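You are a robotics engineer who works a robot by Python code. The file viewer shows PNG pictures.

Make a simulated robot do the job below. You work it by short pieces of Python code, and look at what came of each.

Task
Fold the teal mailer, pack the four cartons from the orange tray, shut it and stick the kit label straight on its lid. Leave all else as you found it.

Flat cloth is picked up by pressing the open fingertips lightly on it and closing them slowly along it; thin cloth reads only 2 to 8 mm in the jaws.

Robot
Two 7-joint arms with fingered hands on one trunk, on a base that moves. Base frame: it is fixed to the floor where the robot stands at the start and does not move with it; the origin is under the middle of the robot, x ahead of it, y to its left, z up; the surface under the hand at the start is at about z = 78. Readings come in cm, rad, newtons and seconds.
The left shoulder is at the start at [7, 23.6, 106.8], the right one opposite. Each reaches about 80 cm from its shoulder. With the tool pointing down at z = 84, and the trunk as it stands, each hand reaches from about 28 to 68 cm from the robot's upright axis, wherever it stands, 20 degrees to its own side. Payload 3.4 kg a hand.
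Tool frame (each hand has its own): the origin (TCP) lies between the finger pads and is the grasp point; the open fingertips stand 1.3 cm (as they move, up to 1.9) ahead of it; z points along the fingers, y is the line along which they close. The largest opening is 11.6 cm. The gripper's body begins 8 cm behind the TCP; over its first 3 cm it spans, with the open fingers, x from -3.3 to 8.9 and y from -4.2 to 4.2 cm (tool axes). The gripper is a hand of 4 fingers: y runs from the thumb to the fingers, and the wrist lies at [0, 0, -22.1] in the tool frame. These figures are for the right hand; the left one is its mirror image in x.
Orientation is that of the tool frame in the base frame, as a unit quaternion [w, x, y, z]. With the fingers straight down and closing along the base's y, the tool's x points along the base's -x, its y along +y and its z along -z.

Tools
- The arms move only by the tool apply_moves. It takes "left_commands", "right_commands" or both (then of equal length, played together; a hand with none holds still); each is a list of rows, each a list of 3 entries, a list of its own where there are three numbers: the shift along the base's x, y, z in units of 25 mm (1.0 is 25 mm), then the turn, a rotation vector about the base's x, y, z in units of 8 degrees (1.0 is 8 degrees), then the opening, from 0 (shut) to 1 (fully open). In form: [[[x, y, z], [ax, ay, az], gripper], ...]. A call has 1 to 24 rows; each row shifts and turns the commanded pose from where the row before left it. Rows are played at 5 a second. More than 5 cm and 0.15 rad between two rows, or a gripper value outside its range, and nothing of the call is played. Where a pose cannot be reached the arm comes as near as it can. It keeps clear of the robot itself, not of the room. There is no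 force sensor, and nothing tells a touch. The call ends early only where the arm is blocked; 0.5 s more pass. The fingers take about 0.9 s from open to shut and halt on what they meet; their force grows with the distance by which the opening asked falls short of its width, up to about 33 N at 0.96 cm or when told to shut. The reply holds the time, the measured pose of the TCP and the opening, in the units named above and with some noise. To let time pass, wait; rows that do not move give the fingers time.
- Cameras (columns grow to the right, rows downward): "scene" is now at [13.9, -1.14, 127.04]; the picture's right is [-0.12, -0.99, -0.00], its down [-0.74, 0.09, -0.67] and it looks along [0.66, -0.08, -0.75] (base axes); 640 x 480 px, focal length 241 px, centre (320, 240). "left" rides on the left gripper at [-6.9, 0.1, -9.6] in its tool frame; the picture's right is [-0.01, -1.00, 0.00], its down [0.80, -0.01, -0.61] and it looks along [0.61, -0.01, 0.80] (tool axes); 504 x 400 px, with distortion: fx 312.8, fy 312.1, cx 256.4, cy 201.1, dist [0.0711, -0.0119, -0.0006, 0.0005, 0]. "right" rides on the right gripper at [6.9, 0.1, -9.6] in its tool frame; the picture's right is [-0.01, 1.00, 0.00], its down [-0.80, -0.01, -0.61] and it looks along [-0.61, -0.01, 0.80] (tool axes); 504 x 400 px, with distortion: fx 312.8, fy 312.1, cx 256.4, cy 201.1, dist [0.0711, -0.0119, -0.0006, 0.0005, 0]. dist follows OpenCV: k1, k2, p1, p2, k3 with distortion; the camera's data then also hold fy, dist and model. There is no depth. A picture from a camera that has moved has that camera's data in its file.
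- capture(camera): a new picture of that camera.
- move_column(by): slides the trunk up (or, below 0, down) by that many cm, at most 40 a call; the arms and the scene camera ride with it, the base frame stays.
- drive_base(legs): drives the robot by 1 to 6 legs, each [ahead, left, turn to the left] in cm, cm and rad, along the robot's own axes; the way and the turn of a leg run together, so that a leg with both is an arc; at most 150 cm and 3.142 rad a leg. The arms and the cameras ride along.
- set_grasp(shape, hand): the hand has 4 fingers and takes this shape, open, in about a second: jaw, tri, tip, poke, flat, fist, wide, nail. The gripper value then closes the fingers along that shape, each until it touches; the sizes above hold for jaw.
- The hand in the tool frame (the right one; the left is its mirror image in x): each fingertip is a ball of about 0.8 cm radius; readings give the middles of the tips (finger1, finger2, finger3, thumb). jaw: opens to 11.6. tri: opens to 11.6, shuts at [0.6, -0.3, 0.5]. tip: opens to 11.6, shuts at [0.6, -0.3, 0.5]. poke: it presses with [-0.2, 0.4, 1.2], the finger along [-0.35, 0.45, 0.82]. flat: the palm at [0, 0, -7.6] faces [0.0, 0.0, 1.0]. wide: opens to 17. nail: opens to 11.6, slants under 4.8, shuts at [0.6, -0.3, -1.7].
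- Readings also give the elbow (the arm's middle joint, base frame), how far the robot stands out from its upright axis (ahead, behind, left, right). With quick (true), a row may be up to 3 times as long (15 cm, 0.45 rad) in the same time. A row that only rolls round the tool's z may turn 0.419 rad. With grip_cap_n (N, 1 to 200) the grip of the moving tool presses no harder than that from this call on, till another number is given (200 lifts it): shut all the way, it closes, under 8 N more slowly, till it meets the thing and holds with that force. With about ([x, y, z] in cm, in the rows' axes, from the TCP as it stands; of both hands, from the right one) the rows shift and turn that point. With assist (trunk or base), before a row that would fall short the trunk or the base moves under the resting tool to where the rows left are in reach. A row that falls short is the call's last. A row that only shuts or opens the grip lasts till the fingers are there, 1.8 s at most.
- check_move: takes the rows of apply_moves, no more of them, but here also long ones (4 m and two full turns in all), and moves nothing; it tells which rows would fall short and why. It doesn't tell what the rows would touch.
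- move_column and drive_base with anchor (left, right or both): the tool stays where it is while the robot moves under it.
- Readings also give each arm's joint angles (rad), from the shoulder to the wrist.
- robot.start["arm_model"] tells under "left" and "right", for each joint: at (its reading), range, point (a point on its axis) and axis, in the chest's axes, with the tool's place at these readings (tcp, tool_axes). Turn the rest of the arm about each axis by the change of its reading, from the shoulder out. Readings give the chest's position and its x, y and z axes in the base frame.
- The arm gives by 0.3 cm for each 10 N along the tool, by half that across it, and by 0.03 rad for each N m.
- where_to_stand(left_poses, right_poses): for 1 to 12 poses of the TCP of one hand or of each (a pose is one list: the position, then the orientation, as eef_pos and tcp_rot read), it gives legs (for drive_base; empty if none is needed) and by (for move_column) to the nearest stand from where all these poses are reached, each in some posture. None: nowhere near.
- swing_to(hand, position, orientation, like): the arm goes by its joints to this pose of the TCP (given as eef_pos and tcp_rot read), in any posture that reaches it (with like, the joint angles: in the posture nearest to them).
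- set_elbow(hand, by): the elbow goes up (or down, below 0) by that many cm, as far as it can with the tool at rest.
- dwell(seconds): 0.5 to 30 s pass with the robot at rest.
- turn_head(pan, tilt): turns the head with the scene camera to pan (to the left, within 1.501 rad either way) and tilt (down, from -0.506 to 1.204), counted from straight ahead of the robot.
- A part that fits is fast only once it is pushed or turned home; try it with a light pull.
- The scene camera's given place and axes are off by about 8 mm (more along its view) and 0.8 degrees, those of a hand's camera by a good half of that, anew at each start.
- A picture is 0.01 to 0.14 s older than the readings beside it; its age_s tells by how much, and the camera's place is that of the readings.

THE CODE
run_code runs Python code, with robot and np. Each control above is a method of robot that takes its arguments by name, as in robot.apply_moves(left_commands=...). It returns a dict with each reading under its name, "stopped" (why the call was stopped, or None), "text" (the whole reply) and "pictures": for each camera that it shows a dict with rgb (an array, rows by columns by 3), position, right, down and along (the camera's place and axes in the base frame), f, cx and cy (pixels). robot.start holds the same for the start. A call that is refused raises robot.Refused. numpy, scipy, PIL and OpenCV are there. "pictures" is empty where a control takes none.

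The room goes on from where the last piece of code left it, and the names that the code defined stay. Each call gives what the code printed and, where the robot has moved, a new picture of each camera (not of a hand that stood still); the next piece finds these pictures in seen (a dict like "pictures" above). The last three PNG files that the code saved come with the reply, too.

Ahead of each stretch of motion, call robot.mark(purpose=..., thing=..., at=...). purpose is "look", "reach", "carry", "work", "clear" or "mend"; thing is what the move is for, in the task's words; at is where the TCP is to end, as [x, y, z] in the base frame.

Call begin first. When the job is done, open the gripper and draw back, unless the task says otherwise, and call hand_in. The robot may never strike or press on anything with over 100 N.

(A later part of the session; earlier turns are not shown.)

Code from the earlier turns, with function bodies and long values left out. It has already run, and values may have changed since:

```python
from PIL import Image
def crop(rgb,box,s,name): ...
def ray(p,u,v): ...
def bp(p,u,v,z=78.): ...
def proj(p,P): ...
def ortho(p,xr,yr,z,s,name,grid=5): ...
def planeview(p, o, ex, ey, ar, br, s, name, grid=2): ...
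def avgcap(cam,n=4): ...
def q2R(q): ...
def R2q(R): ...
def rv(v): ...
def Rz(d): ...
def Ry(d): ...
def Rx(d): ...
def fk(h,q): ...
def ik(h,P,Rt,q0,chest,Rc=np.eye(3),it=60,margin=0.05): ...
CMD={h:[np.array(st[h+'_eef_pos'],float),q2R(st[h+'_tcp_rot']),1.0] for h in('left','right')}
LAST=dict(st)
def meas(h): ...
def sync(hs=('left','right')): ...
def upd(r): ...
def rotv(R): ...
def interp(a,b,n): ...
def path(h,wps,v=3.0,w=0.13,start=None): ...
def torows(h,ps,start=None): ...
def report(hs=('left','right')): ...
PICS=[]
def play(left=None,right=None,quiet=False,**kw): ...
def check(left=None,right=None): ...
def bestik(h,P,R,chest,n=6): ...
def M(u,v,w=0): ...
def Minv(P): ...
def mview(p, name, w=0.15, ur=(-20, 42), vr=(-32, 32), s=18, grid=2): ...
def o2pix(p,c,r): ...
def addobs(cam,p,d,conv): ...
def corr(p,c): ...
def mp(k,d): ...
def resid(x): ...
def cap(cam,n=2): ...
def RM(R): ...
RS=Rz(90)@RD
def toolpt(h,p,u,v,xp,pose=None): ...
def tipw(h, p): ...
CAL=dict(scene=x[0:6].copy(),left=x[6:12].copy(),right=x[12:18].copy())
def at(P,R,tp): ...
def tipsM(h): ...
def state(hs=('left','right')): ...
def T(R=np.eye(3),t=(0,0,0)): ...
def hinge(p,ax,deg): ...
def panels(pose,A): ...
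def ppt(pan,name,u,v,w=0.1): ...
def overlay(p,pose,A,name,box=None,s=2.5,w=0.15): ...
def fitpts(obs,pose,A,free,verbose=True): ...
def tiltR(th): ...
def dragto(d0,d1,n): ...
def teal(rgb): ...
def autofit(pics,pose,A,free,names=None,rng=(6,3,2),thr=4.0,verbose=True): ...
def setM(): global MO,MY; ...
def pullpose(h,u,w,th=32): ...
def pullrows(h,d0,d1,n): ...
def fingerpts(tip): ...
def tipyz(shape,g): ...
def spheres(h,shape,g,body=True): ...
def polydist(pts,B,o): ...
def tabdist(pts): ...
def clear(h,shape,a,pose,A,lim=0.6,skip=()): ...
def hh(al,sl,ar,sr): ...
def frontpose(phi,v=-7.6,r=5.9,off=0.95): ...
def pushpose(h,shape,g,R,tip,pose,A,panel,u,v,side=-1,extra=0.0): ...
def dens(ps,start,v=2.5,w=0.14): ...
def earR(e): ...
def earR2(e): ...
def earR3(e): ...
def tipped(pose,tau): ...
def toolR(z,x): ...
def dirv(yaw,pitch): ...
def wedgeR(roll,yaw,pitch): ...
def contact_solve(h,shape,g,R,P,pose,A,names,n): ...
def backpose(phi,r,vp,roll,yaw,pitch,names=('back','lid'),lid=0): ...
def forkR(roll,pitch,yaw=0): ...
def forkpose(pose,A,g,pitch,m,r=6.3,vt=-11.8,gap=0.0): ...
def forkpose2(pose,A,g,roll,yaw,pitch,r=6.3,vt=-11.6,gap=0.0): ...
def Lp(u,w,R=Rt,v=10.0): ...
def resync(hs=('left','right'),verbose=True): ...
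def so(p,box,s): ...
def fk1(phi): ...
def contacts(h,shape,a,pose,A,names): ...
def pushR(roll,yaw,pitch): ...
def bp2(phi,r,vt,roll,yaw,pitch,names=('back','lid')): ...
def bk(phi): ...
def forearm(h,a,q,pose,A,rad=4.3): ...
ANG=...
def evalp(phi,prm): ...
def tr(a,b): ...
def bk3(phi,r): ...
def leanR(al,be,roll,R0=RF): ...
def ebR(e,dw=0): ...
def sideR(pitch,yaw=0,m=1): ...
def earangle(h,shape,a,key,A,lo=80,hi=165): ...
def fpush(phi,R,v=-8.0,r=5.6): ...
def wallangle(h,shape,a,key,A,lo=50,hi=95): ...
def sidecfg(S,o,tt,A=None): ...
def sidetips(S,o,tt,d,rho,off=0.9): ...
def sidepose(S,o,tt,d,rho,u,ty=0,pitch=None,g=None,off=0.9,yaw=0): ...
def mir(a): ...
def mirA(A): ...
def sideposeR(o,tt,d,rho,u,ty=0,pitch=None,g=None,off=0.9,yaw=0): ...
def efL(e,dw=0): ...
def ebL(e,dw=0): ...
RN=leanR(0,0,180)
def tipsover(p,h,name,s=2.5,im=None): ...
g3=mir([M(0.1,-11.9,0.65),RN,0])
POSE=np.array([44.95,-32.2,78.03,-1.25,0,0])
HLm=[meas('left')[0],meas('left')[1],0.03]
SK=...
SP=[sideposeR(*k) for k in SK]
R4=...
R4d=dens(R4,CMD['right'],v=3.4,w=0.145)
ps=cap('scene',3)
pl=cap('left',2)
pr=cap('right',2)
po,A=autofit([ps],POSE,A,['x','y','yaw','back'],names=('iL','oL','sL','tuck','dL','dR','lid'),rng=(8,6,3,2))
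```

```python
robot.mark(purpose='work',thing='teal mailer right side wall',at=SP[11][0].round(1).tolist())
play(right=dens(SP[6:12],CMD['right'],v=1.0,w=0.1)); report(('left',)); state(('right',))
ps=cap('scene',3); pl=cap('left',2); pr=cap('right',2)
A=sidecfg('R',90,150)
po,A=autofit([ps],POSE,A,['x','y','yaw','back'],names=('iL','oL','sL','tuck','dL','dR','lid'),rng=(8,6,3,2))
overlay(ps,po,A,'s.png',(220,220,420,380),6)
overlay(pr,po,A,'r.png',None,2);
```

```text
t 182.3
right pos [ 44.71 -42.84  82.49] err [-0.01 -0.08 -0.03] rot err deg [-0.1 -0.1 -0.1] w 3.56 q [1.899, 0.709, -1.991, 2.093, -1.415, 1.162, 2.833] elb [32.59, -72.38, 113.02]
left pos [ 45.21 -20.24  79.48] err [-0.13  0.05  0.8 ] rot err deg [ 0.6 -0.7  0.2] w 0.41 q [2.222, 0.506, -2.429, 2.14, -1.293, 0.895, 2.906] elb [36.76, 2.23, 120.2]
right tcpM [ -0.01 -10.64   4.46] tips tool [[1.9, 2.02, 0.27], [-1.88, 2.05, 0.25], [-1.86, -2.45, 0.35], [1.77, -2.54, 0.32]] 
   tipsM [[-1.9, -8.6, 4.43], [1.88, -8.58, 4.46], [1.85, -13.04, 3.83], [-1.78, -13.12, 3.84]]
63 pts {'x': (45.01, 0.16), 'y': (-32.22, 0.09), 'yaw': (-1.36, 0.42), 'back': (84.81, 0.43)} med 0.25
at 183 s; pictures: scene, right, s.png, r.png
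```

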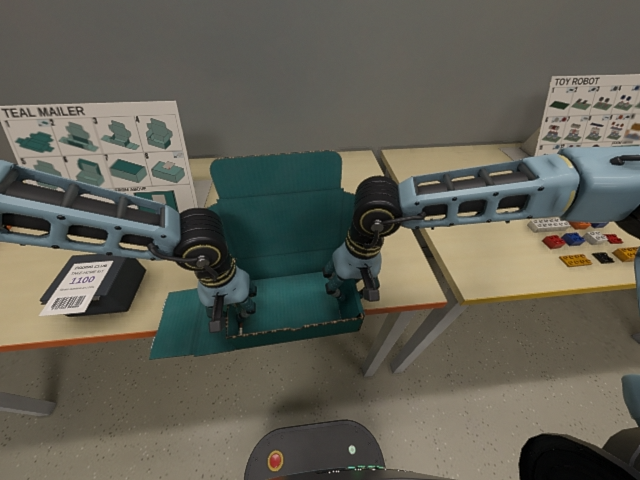

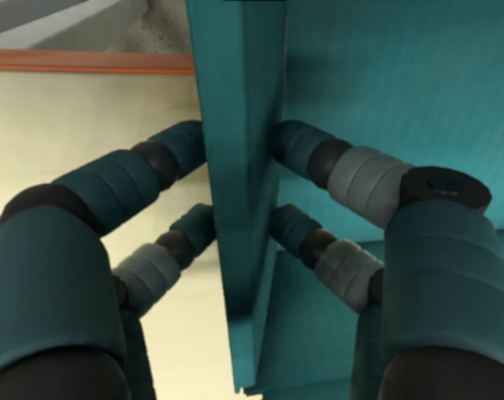

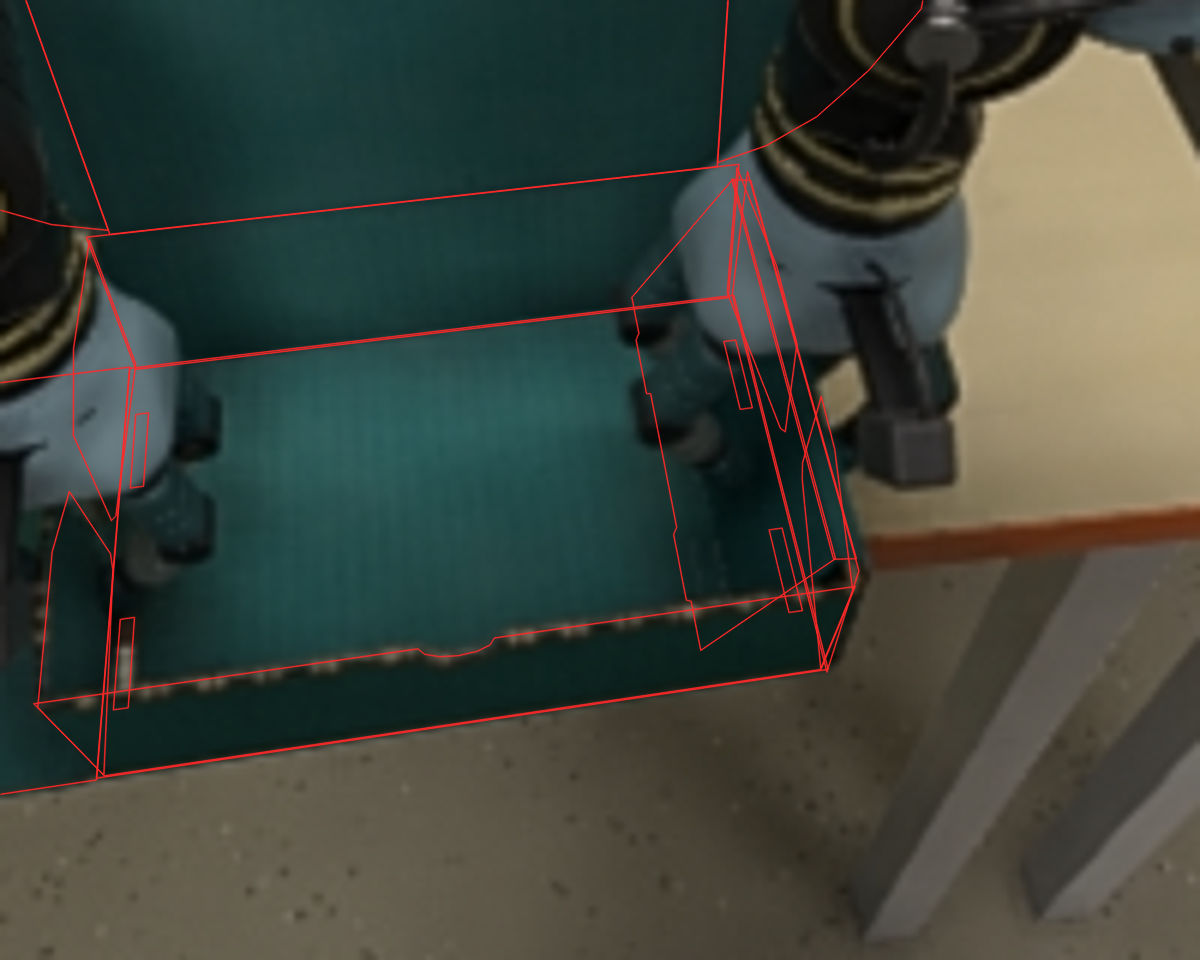

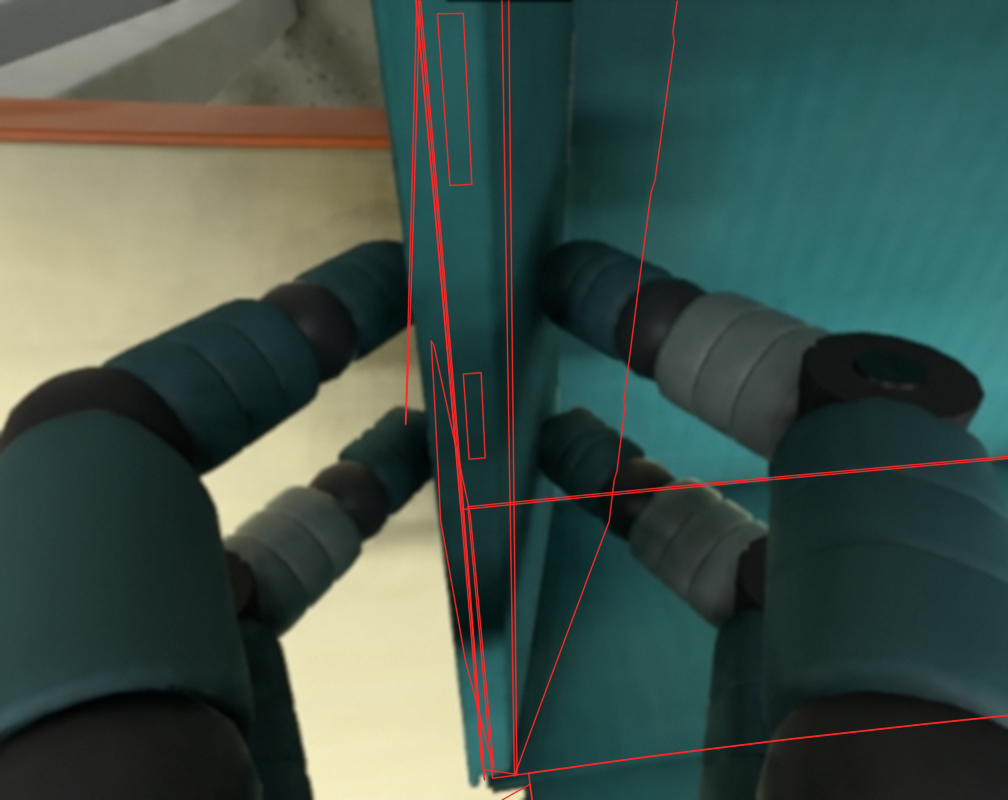

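```python
ps=cap('scene',8); pr=cap('right',4)
def enh(p,box,s,name,gam=0.6):
    a=np.array(Image.fromarray(p['rgb']).crop(box).resize((int((box[2]-box[0])*s),int((box[3]-box[1])*s)),Image.BICUBIC)).astype(float)/255
    a=np.clip((a/np.percentile(a,97))**gam,0,1); Image.fromarray((a*255).astype(np.uint8)).save(name)
enh(ps,(300,250,380,345),12,'s.png',0.5)
enh(pr,(170,0,350,400),3,'r.png',0.6)
```

```text
at 183 s; pictures: s.png, r.png
```

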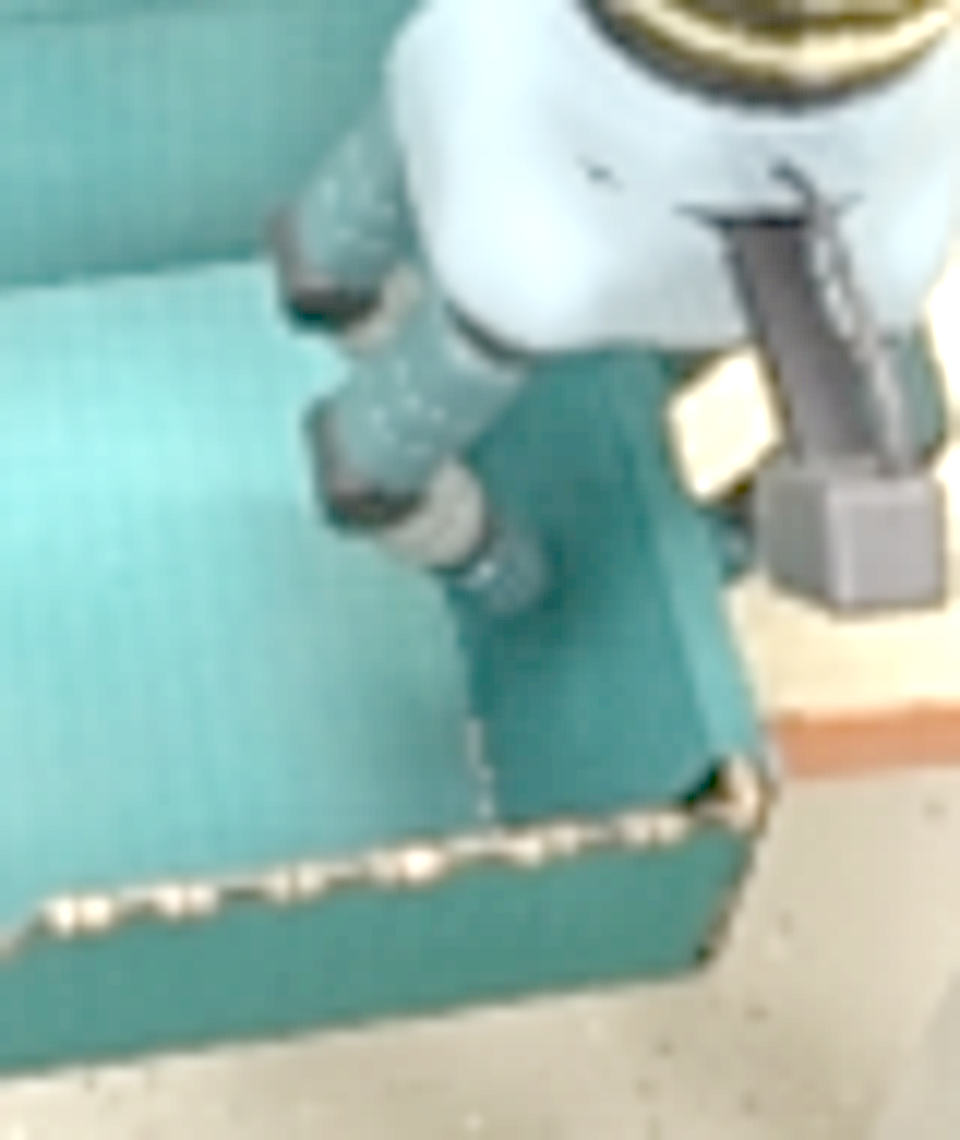

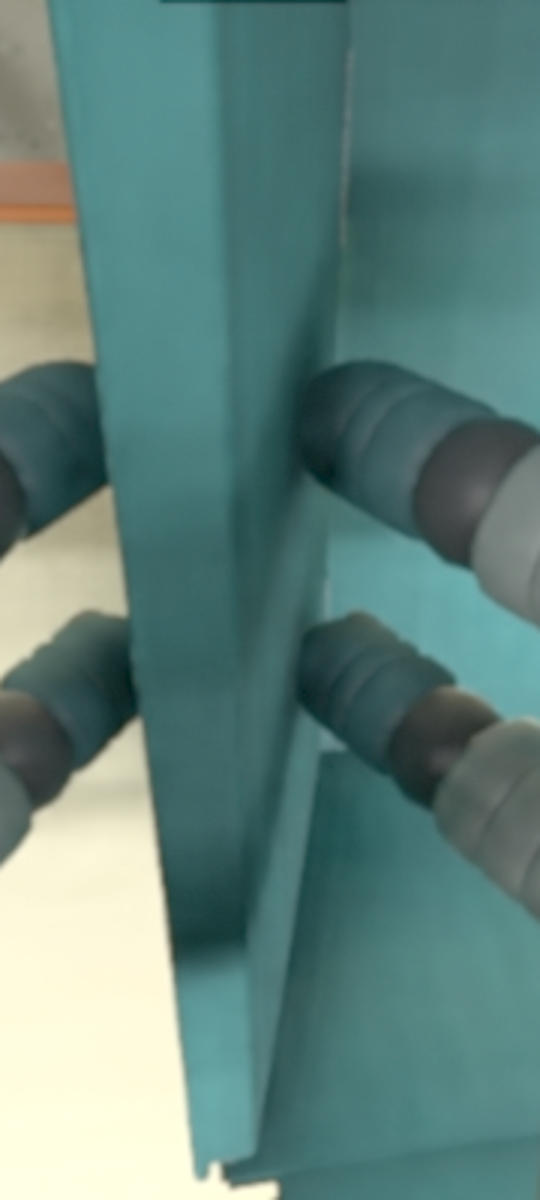

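```python
def tri(obs):
    Am=np.zeros((3,3)); b=np.zeros(3)
    for p,u,v in obs:
        d=ray(p,u,v); Q=np.eye(3)-np.outer(d,d); Am+=Q; b+=Q@np.array(p['position'])
    X=np.linalg.solve(Am,b); return X,[np.round(proj(p,X)[0]-[u,v],1).tolist() for p,u,v in obs]
def px(p,box,s,a,b): return (p,box[0]+(a+.5)/s-.5,box[1]+(b+.5)/s-.5)
X,res=tri([px(pr,(170,0),3,345,245),px(ps,(300,250),12,472,715)]); print(Minv(X),res)
for nm,(a,b) in dict(tabF1=(352,50),tabF2=(345,245),tabB=(326,580),corner=(318,755)).items():
    p,u,v=px(pr,(170,0),3,a,b)
    print(nm,[Minv(bp(p,u,v,78.03+w)).round(2).tolist() for w in(0.2,0.7,1.2)])
for nm,(a,b) in dict(sO_back=(198,1175),sI_back=(255,1160),sO_mid=(95,360),sI_mid=(225,360)).items():
    p,u,v=px(pr,(170,0),3,a,b)
    print(nm,[Minv(bp(p,u,v,78.03+w)).round(2).tolist() for w in(7.8,8.1,8.4)])
```

```text
[-2.936 -9.17   0.934] [[0.9, 2.3], [0.2, 0.4]]
tabF1 [[-5.19, -9.09, 0.2], [-5.26, -9.19, 0.7], [-5.33, -9.3, 1.2]]
tabF2 [[-2.81, -9.05, 0.2], [-2.96, -9.16, 0.7], [-3.11, -9.27, 1.2]]
tabB [[3.2, -9.12, 0.2], [2.83, -9.23, 0.7], [2.46, -9.33, 1.2]]
corner [[7.86, -9.14, 0.2], [7.32, -9.25, 0.7], [6.78, -9.35, 1.2]]
sO_back [[8.35, -12.31, 7.8], [7.61, -12.3, 8.1], [6.87, -12.28, 8.4]]
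sI_back [[8.14, -11.46, 7.8], [7.41, -11.48, 8.1], [6.68, -11.51, 8.4]]
sO_mid [[-4.45, -12.39, 7.8], [-4.58, -12.38, 8.1], [-4.7, -12.36, 8.4]]
sI_mid [[-4.4, -11.5, 7.8], [-4.53, -11.53, 8.1], [-4.65, -11.55, 8.4]]
at 183 s; pictures: none, as the robot has not moved
```

```python
A=dict(ANG,oR=88.5,sR=80,iR=84.5,efR=88,ebR=88)
im=overlay(pr,POSE,A,None,None,2.5); tipsover(pr,'right','r.png',2.5,im)
print(LAST['right_fingertips'],LAST['right_gripper_width'],CMD['right'][2]*11.6)
```

```text
[[1.9, 2.02, 0.27], [-1.88, 2.05, 0.25], [-1.86, -2.45, 0.35], [1.77, -2.54, 0.32]] 3.56 3.339709982475117
at 183 s; pictures: r.png
```

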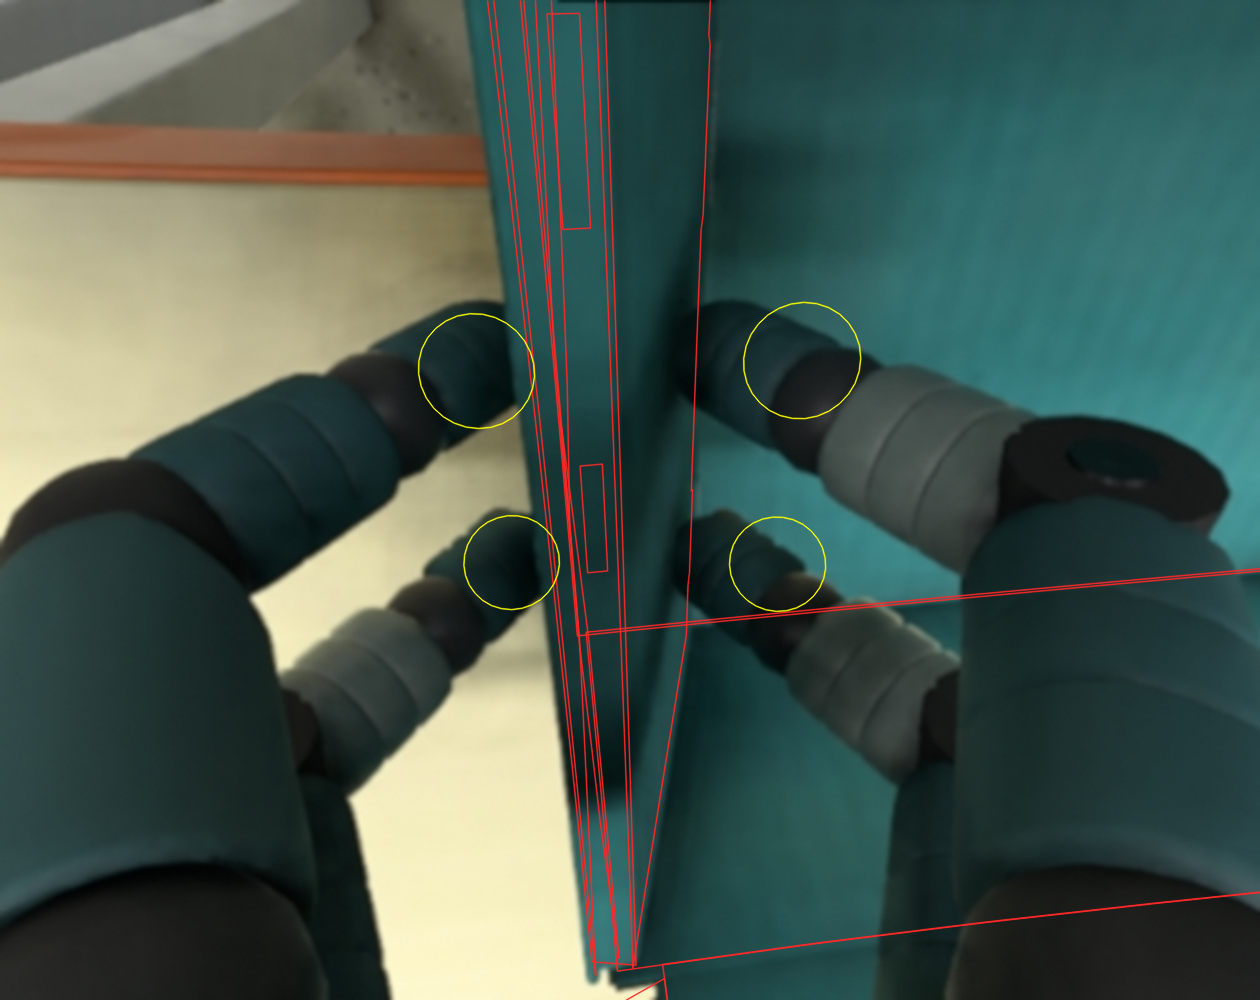

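```python
pin=[M(0,-11.55,3.3),sideR(90),0.0]
robot.mark(purpose='work',thing='teal mailer right side wall',at=pin[0].round(1).tolist())
play(right=[[M(0,-11.0,4.0),sideR(86),0.19],[M(0,-11.35,3.6),sideR(89),0.1],[pin[0],pin[1],0.04],pin,pin]); report(('left',)); state(('right',))
ps=cap('scene',6); pl=cap('left',2); pr=cap('right',3)
enh(ps,(300,250,380,345),10,'s.png',0.5)
A=dict(ANG,oR=90,sR=90,iR=90,efR=90,ebR=90)
im=overlay(pr,POSE,A,None,None,2.5); tipsover(pr,'right','r.png',2.5,im)
```

```text
t 184.4
right pos [ 44.75 -43.31  82.14] err [0.05 0.44 0.81] rot err deg [ 0.5 -0.7 -0. ] w 2.5 q [1.915, 0.637, -2.011, 2.07, -1.436, 1.23, 2.882] elb [33.81, -70.61, 113.6]
left pos [ 45.21 -20.22  79.48] err [-0.13  0.07  0.8 ] rot err deg [ 0.3 -0.8  0. ] w 0.41 q [2.218, 0.506, -2.428, 2.135, -1.292, 0.894, 2.901] elb [37.23, 2.29, 120.17]
right tcpM [  0.04 -11.11   4.11] tips tool [[1.94, 1.17, 0.27], [-1.89, 1.39, 0.16], [-1.84, -1.67, 0.34], [1.76, -1.68, 0.25]] 
   tipsM [[-1.89, -9.94, 3.83], [1.93, -9.72, 3.98], [1.89, -12.78, 3.78], [-1.71, -12.79, 3.83]]
at 185 s; pictures: scene, right, s.png, r.png
```

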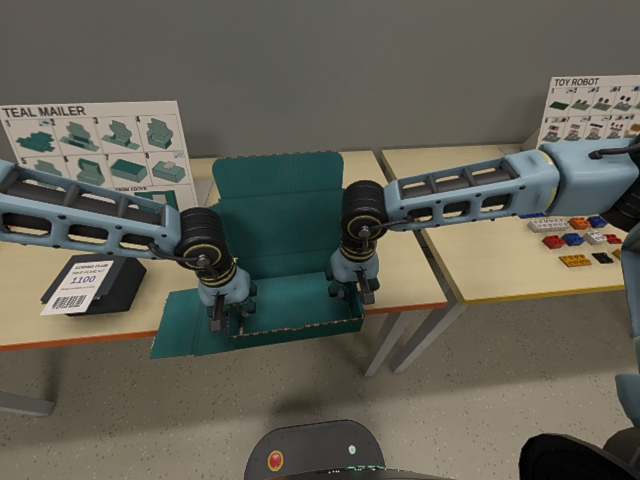

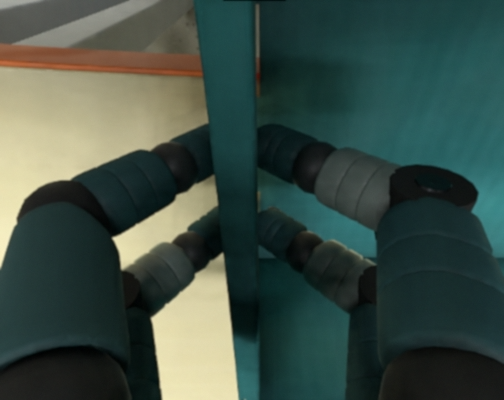

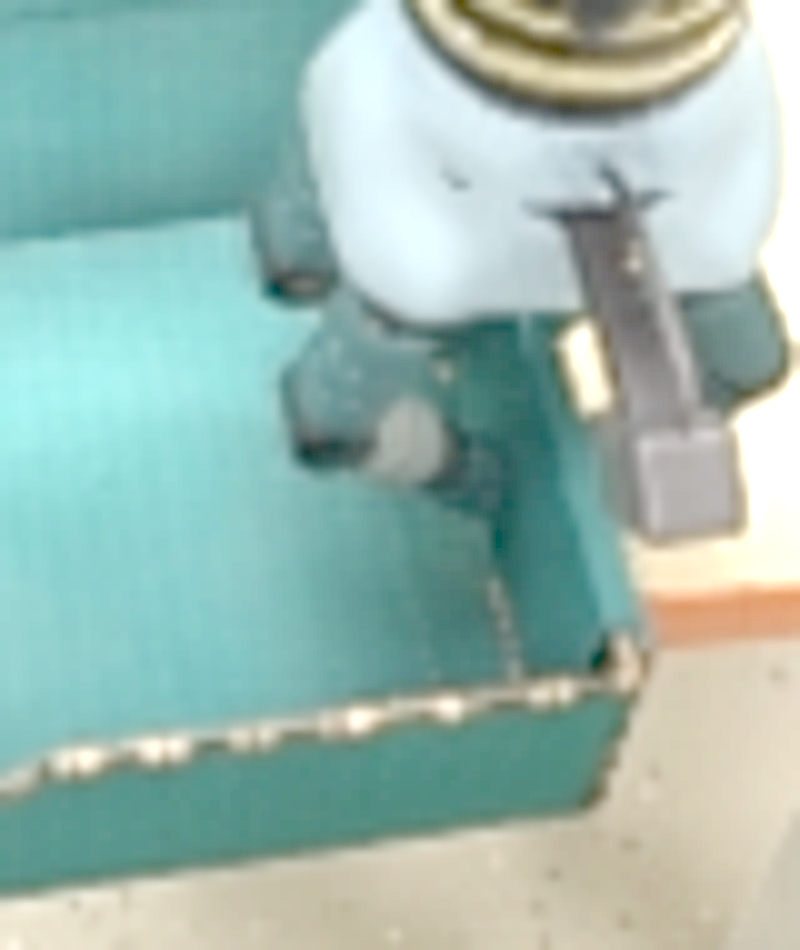

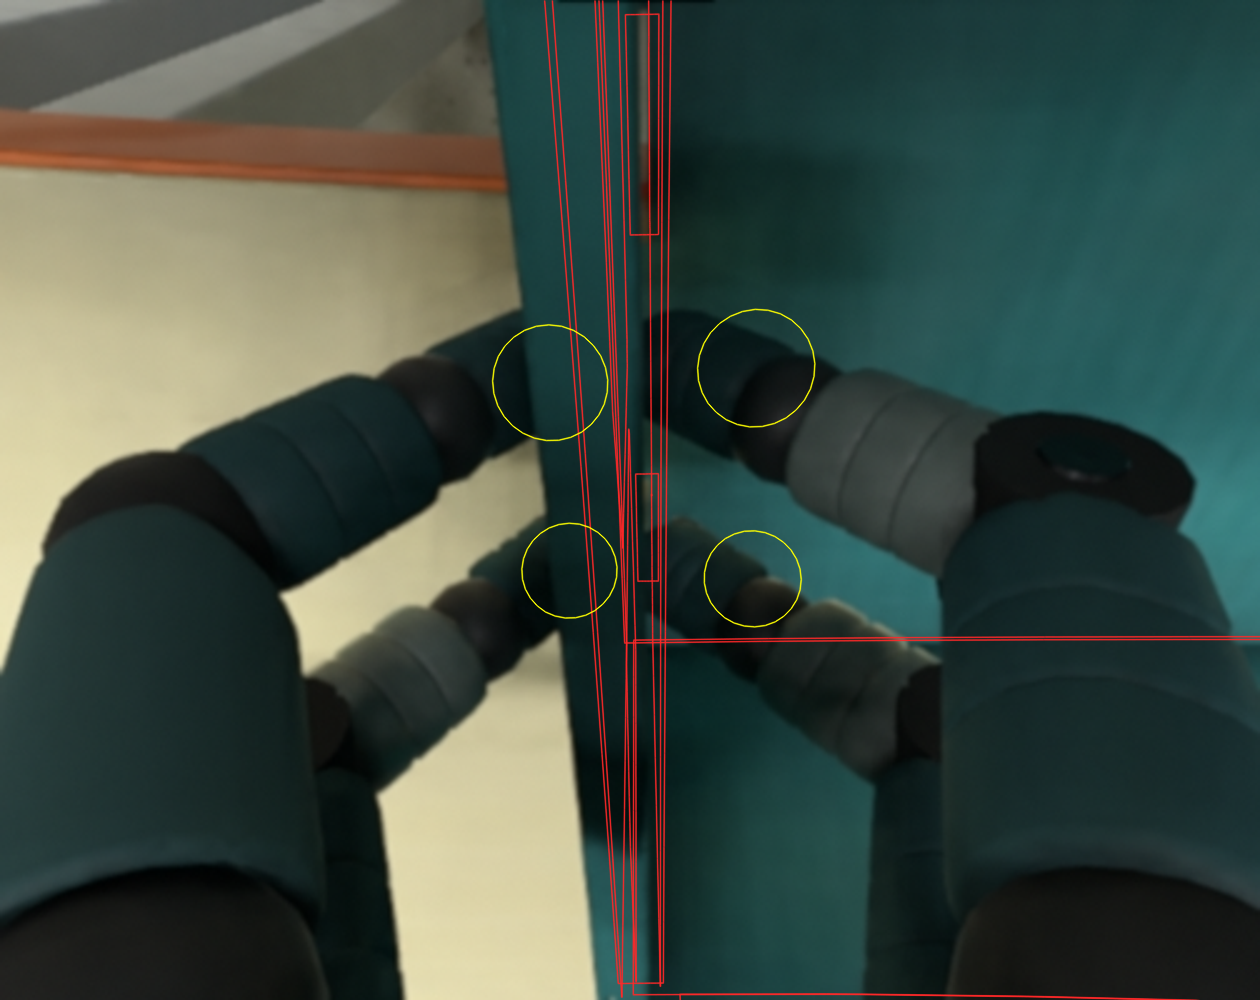

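```python
rel=[[M(0,-11.5,3.5),sideR(90),0.12],[M(0,-11.5,3.8),sideR(90),0.2],[M(0,-11.45,4.0),sideR(90),0.27],[M(0,-11.4,4.2),sideR(90),0.33]]
robot.mark(purpose='clear',thing='teal mailer right side wall',at=rel[-1][0].round(1).tolist())
play(right=rel); report(('left',)); state(('right',))
ps=cap('scene',6); pl=cap('left',2); pr=cap('right',3)
enh(ps,(300,250,380,345),10,'s.png',0.5)
im=overlay(pr,POSE,A,None,None,2.5); tipsover(pr,'right','r.png',2.5,im)
enh(pr,(190,0,330,400),3,'r2.png',0.6)
```

```text
t 187.1
right pos [ 44.57 -43.72  82.24] err [-0.13 -0.12  0.01] rot err deg [-0.2 -0.2 -0.2] w 3.81 q [1.916, 0.63, -2.009, 2.07, -1.431, 1.244, 2.887] elb [34.0, -70.29, 113.39]
left pos [ 45.24 -20.26  79.53] err [-0.1   0.03  0.85] rot err deg [ 0.7 -0.5  0.2] w 0.41 q [2.22, 0.508, -2.429, 2.138, -1.288, 0.897, 2.902] elb [37.17, 2.35, 119.91]
right tcpM [ -0.13 -11.53   4.21] tips tool [[1.91, 2.67, 0.47], [-1.93, 2.61, 0.38], [-1.85, -2.75, 0.47], [1.81, -2.64, 0.58]] 
   tipsM [[-2.03, -8.85, 3.72], [1.81, -8.93, 3.83], [1.71, -14.29, 3.76], [-1.95, -14.16, 3.63]]
at 187 s; pictures: scene, right, s.png, r.png, r2.png
```

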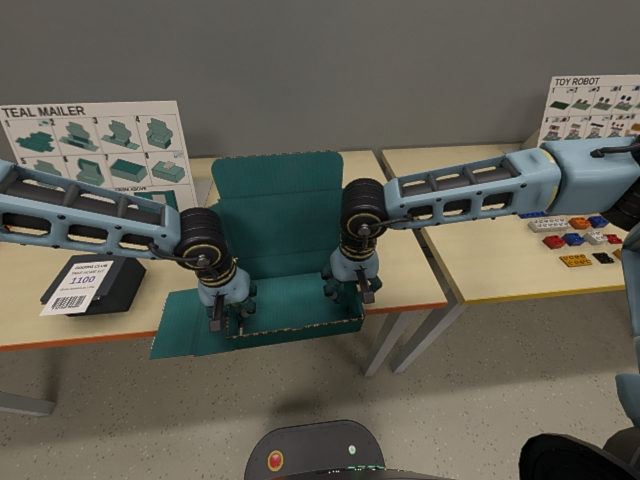

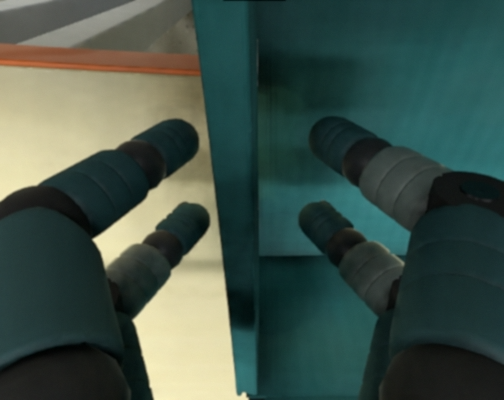

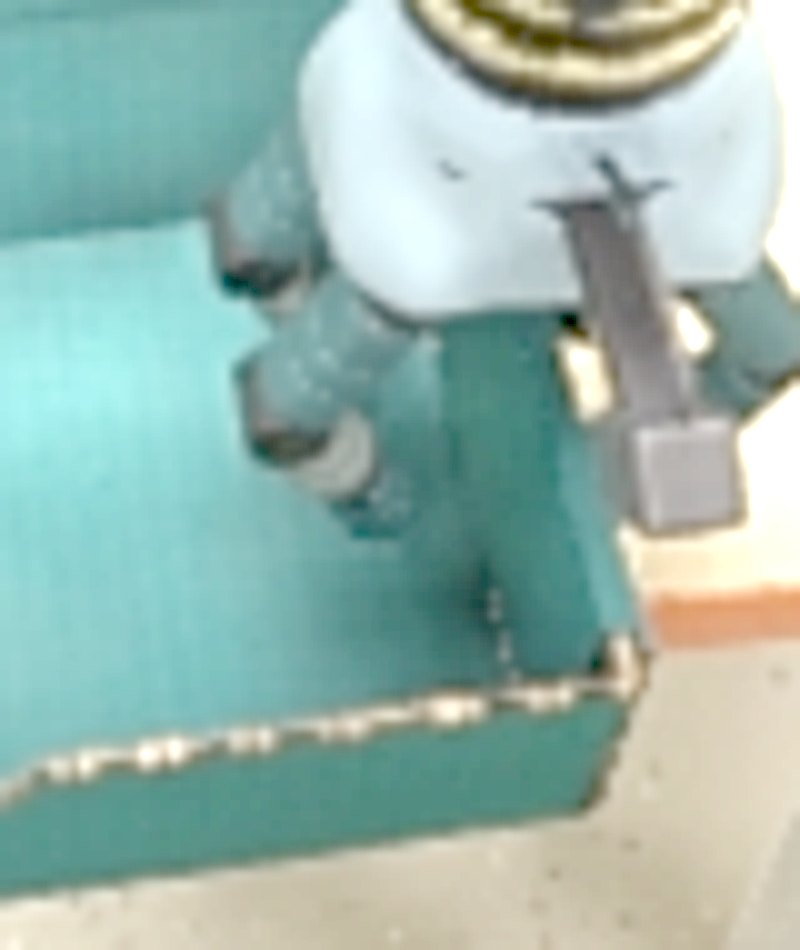

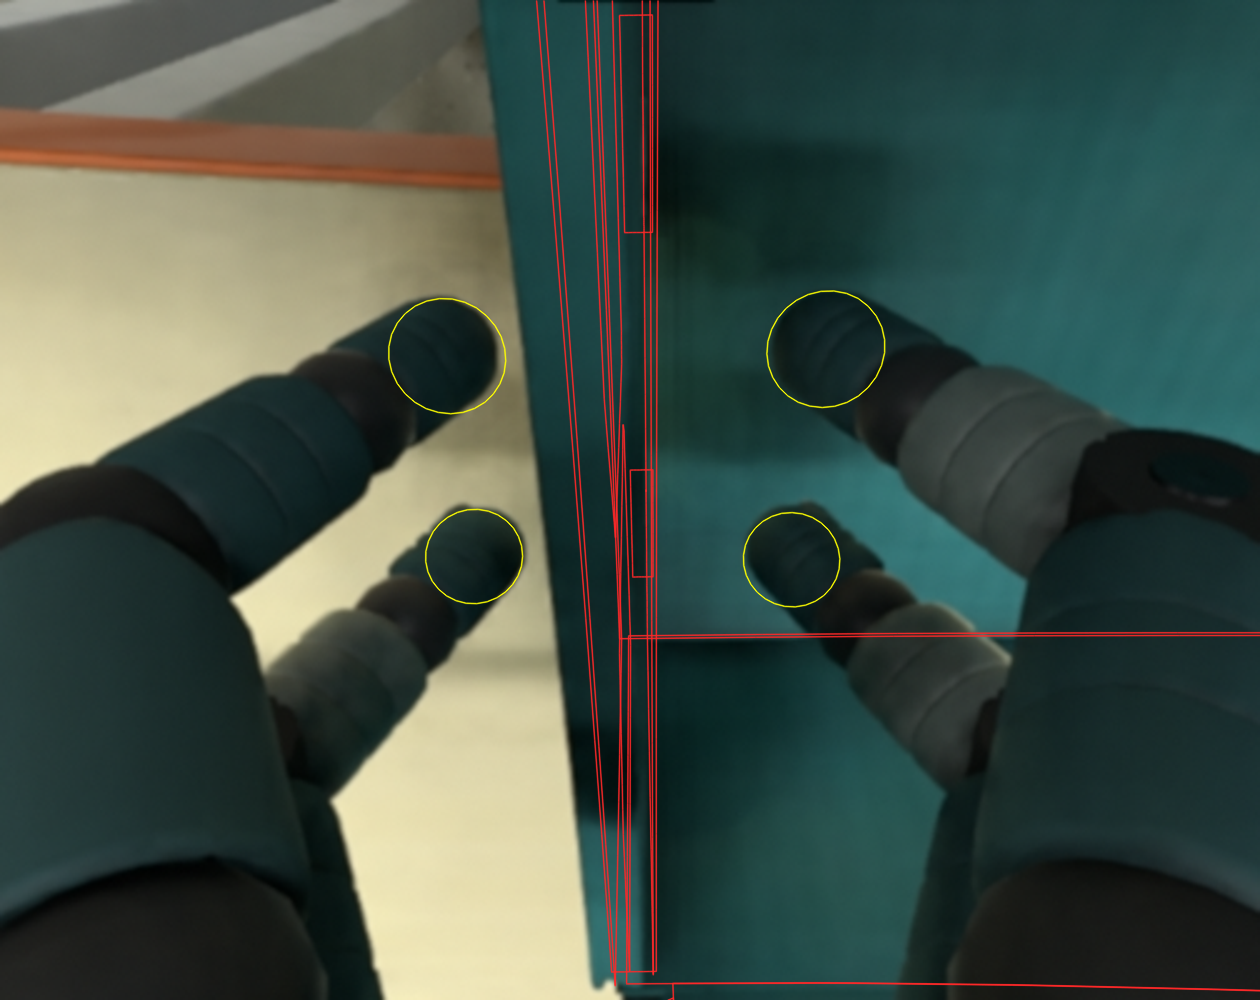

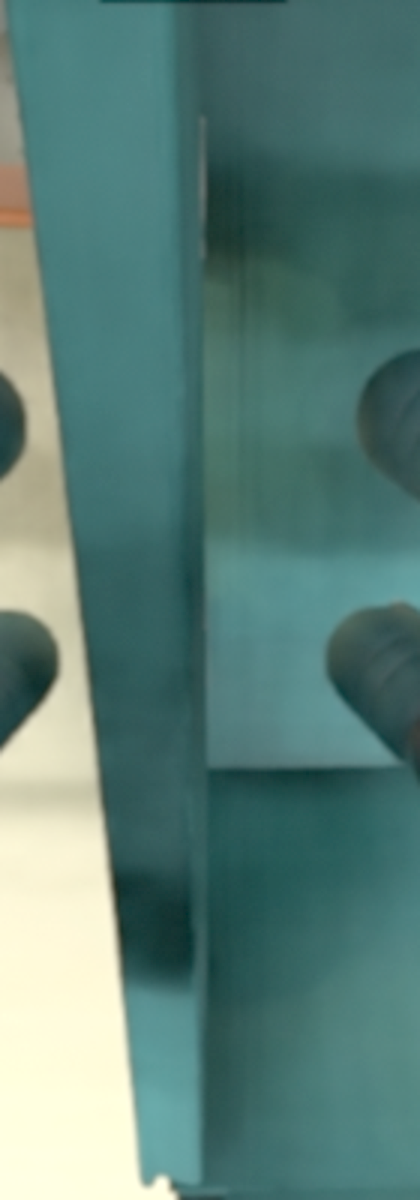

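```python
ANG.update(oR=88.5,sR=88,iR=90,efR=88,ebR=88)
print(len(PICS))
Dc=np.array([54,9,86.])
good=[]
for i,P in enumerate(PICS):
    for c,p in P.items():
        uv=proj(p,[Dc])[0]; d=(Dc-np.array(p['position']))@np.array(p['along'])
        H,W=p['rgb'].shape[:2]
        if d>0 and np.isfinite(uv).all() and 15<uv[0]<W-15 and 15<uv[1]<H-15 and c!='scene': good.append((i,c,uv.round(),round(float(d)),np.round(p['position'])))
for g_ in good: print(g_)
p0=robot.start['pictures']; print({c:(np.round(p['position']),proj(p,[Dc]).round()) for c,p in p0.items()})
```

```text
59
{'scene': (array([ 14.,  -1., 127.]), array([[257., 234.]])), 'right': (array([ 39., -33., 109.]), array([[799., 167.]])), 'left': (array([ 55.,   4., 113.]), array([[186., -25.]]))}
at 187 s; pictures: none, as the robot has not moved
```

```python
print([(i,list(P)) for i,P in enumerate(PICS)][-25:])
p0s=dict(corr(p0['scene'],CAL['scene']))
cands=[(i,P['scene']) for i,P in enumerate(PICS) if 'scene' in P]
Image.fromarray(p0s['rgb']).crop((200,180,310,290)).resize((1100,1100),Image.BICUBIC).save('a.png')
Image.fromarray(ps['rgb']).crop((30,235,160,330)).resize((1170,855),Image.BICUBIC).save('b.png')
```

```text
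[(34, []), (35, []), (36, []), (37, []), (38, []), (39, []), (40, []), (41, []), (42, []), (43, []), (44, []), (45, []), (46, []), (47, []), (48, []), (49, []), (50, []), (51, []), (52, []), (53, []), (54, []), (55, []), (56, []), (57, []), (58, [])]
at 187 s; pictures: a.png, b.png
```

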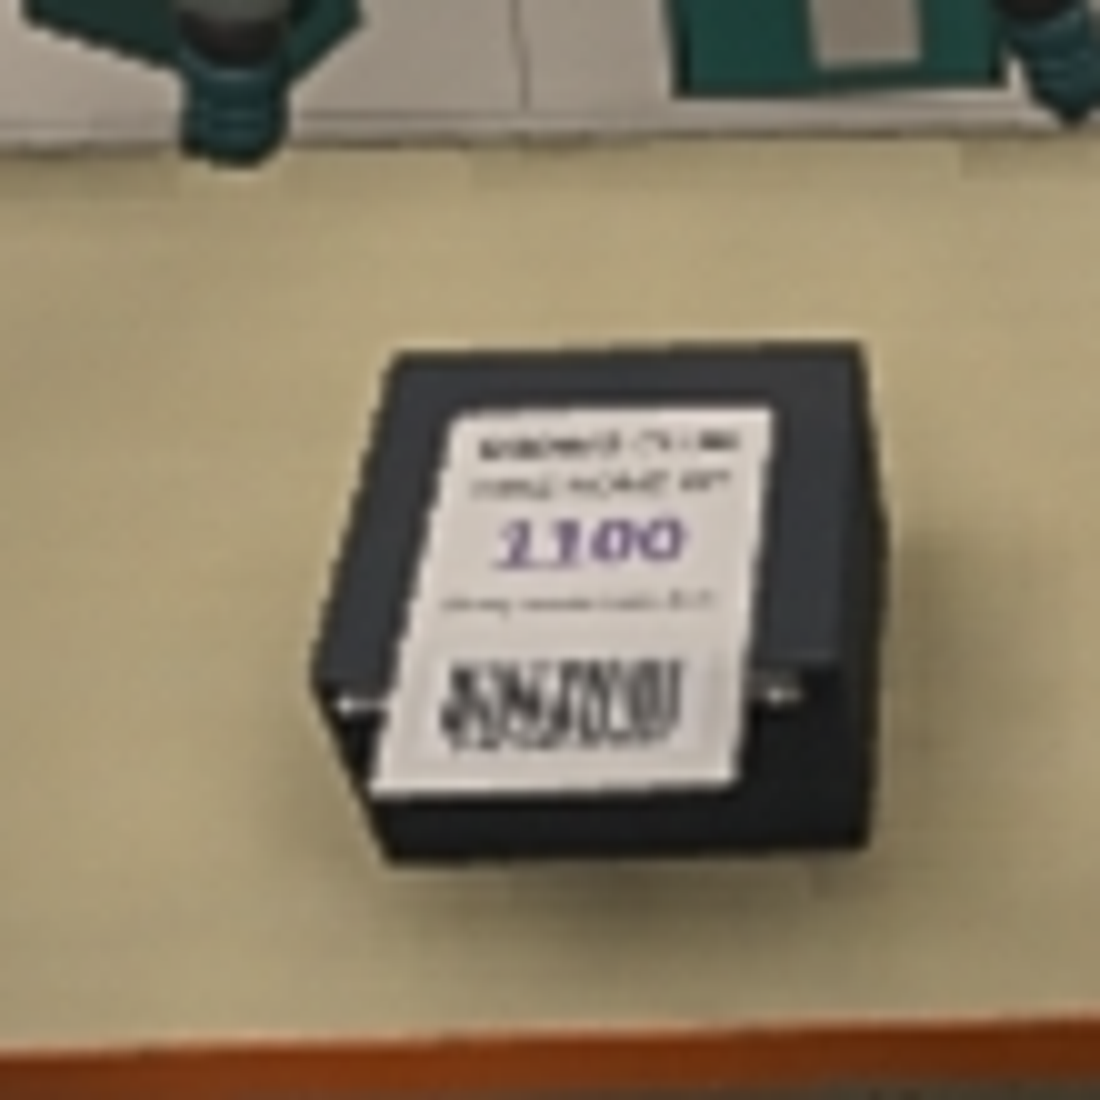

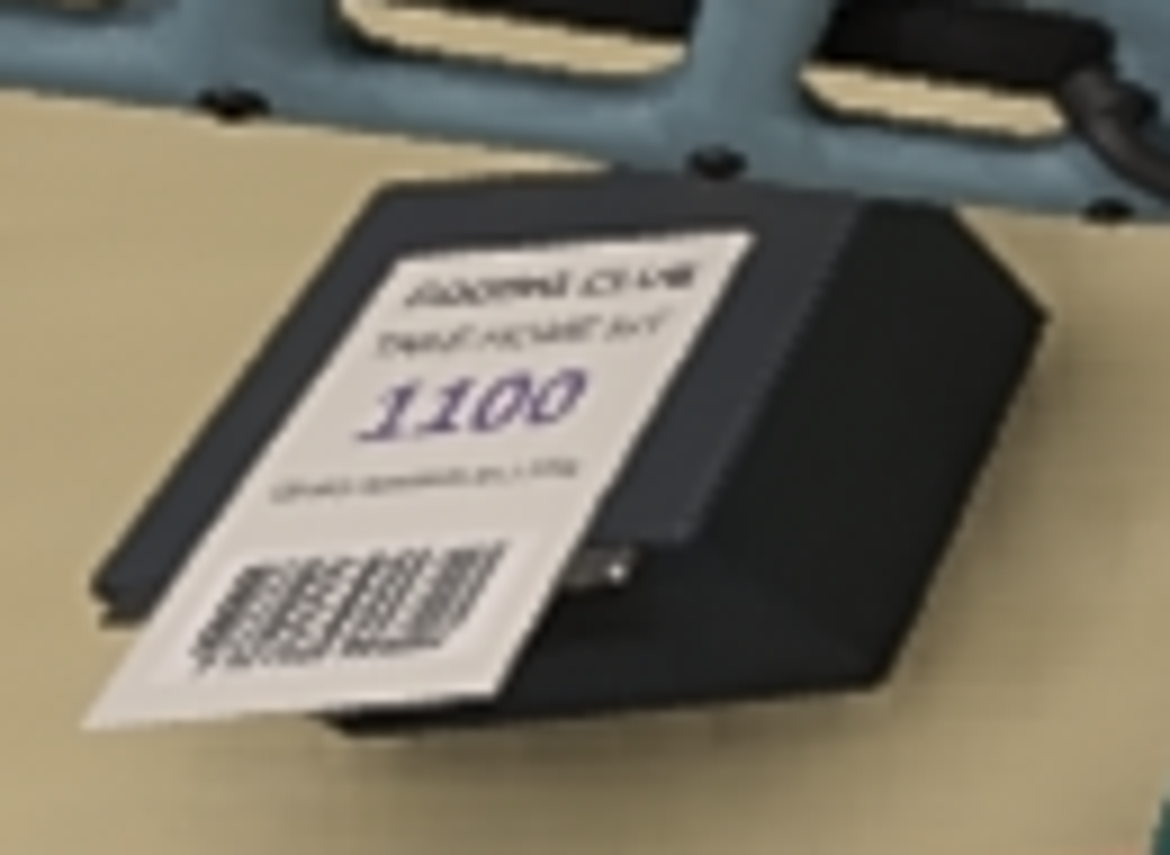

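```python
pa=lambda a,b:px(p0s,(200,180),10,a,b); pb=lambda a,b:px(ps,(30,235),9,a,b)
pts=dict(lNL=((368,797),(80,729)),lNR=((738,783),(497,694)),lFL=((452,412),(398,259)),lFR=((775,405),(757,231)),dNL=((310,678),(88,585)),dNR=((843,658),(690,535)),dFL=((394,353),(380,188)),bNR=((870,848),(885,682)),bNL=((385,862),(345,737)),bFR=((890,530),(1050,318)))
DP={}
for k,(a,b) in pts.items():
    X,res=tri([pa(*a),pb(*b)]); DP[k]=X; print(k,X.round(2),Minv(X).round(1),res)
for a,b in(('lNL','lNR'),('lFL','lFR'),('lNL','lFL'),('lNR','lFR')): d=DP[b]-DP[a]; print(a,b,np.linalg.norm(d).round(2),np.degrees(np.arctan2(d[1],d[0])).round(1))
```

```text
lNL [46.6  12.96 85.52] [ 0.7 45.2  7.5] [[-0.1, -0.3], [0.1, 0.4]]
lNR [45.97  5.07 85.7 ] [ 0.2 37.3  7.7] [[-0.0, -0.1], [0.0, 0.2]]
lFL [57.97 12.21 85.82] [12.  44.7  7.8] [[0.0, 0.0], [-0.0, -0.0]]
lFR [57.49  4.4  85.78] [11.7 36.9  7.8] [[-0.0, -0.1], [0.0, 0.1]]
dNL [50.06 14.63 85.54] [ 4.1 46.9  7.5] [[-0.1, -0.3], [0.1, 0.3]]
dNR [49.25  2.81 85.65] [ 3.5 35.1  7.6] [[0.0, 0.0], [-0.0, -0.0]]
dFL [60.58 13.96 85.56] [14.6 46.5  7.5] [[-0.0, -0.0], [0.0, 0.0]]
bNR [49.31  2.94 78.47] [ 3.6 35.2  0.4] [[-0.1, -0.3], [0.1, 0.3]]
bNL [49.95 14.68 78.57] [ 4.  47.   0.5] [[0.0, 0.0], [-0.0, -0.0]]
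bFR [59.7   2.19 78.63] [14.  34.7  0.6] [[0.0, 0.2], [-0.1, -0.2]]
lNL lNR 7.91 -94.6
lFL lFR 7.83 -93.6
lNL lFL 11.4 -3.7
lNR lFR 11.54 -3.4
at 187 s; pictures: none, as the robot has not moved
```

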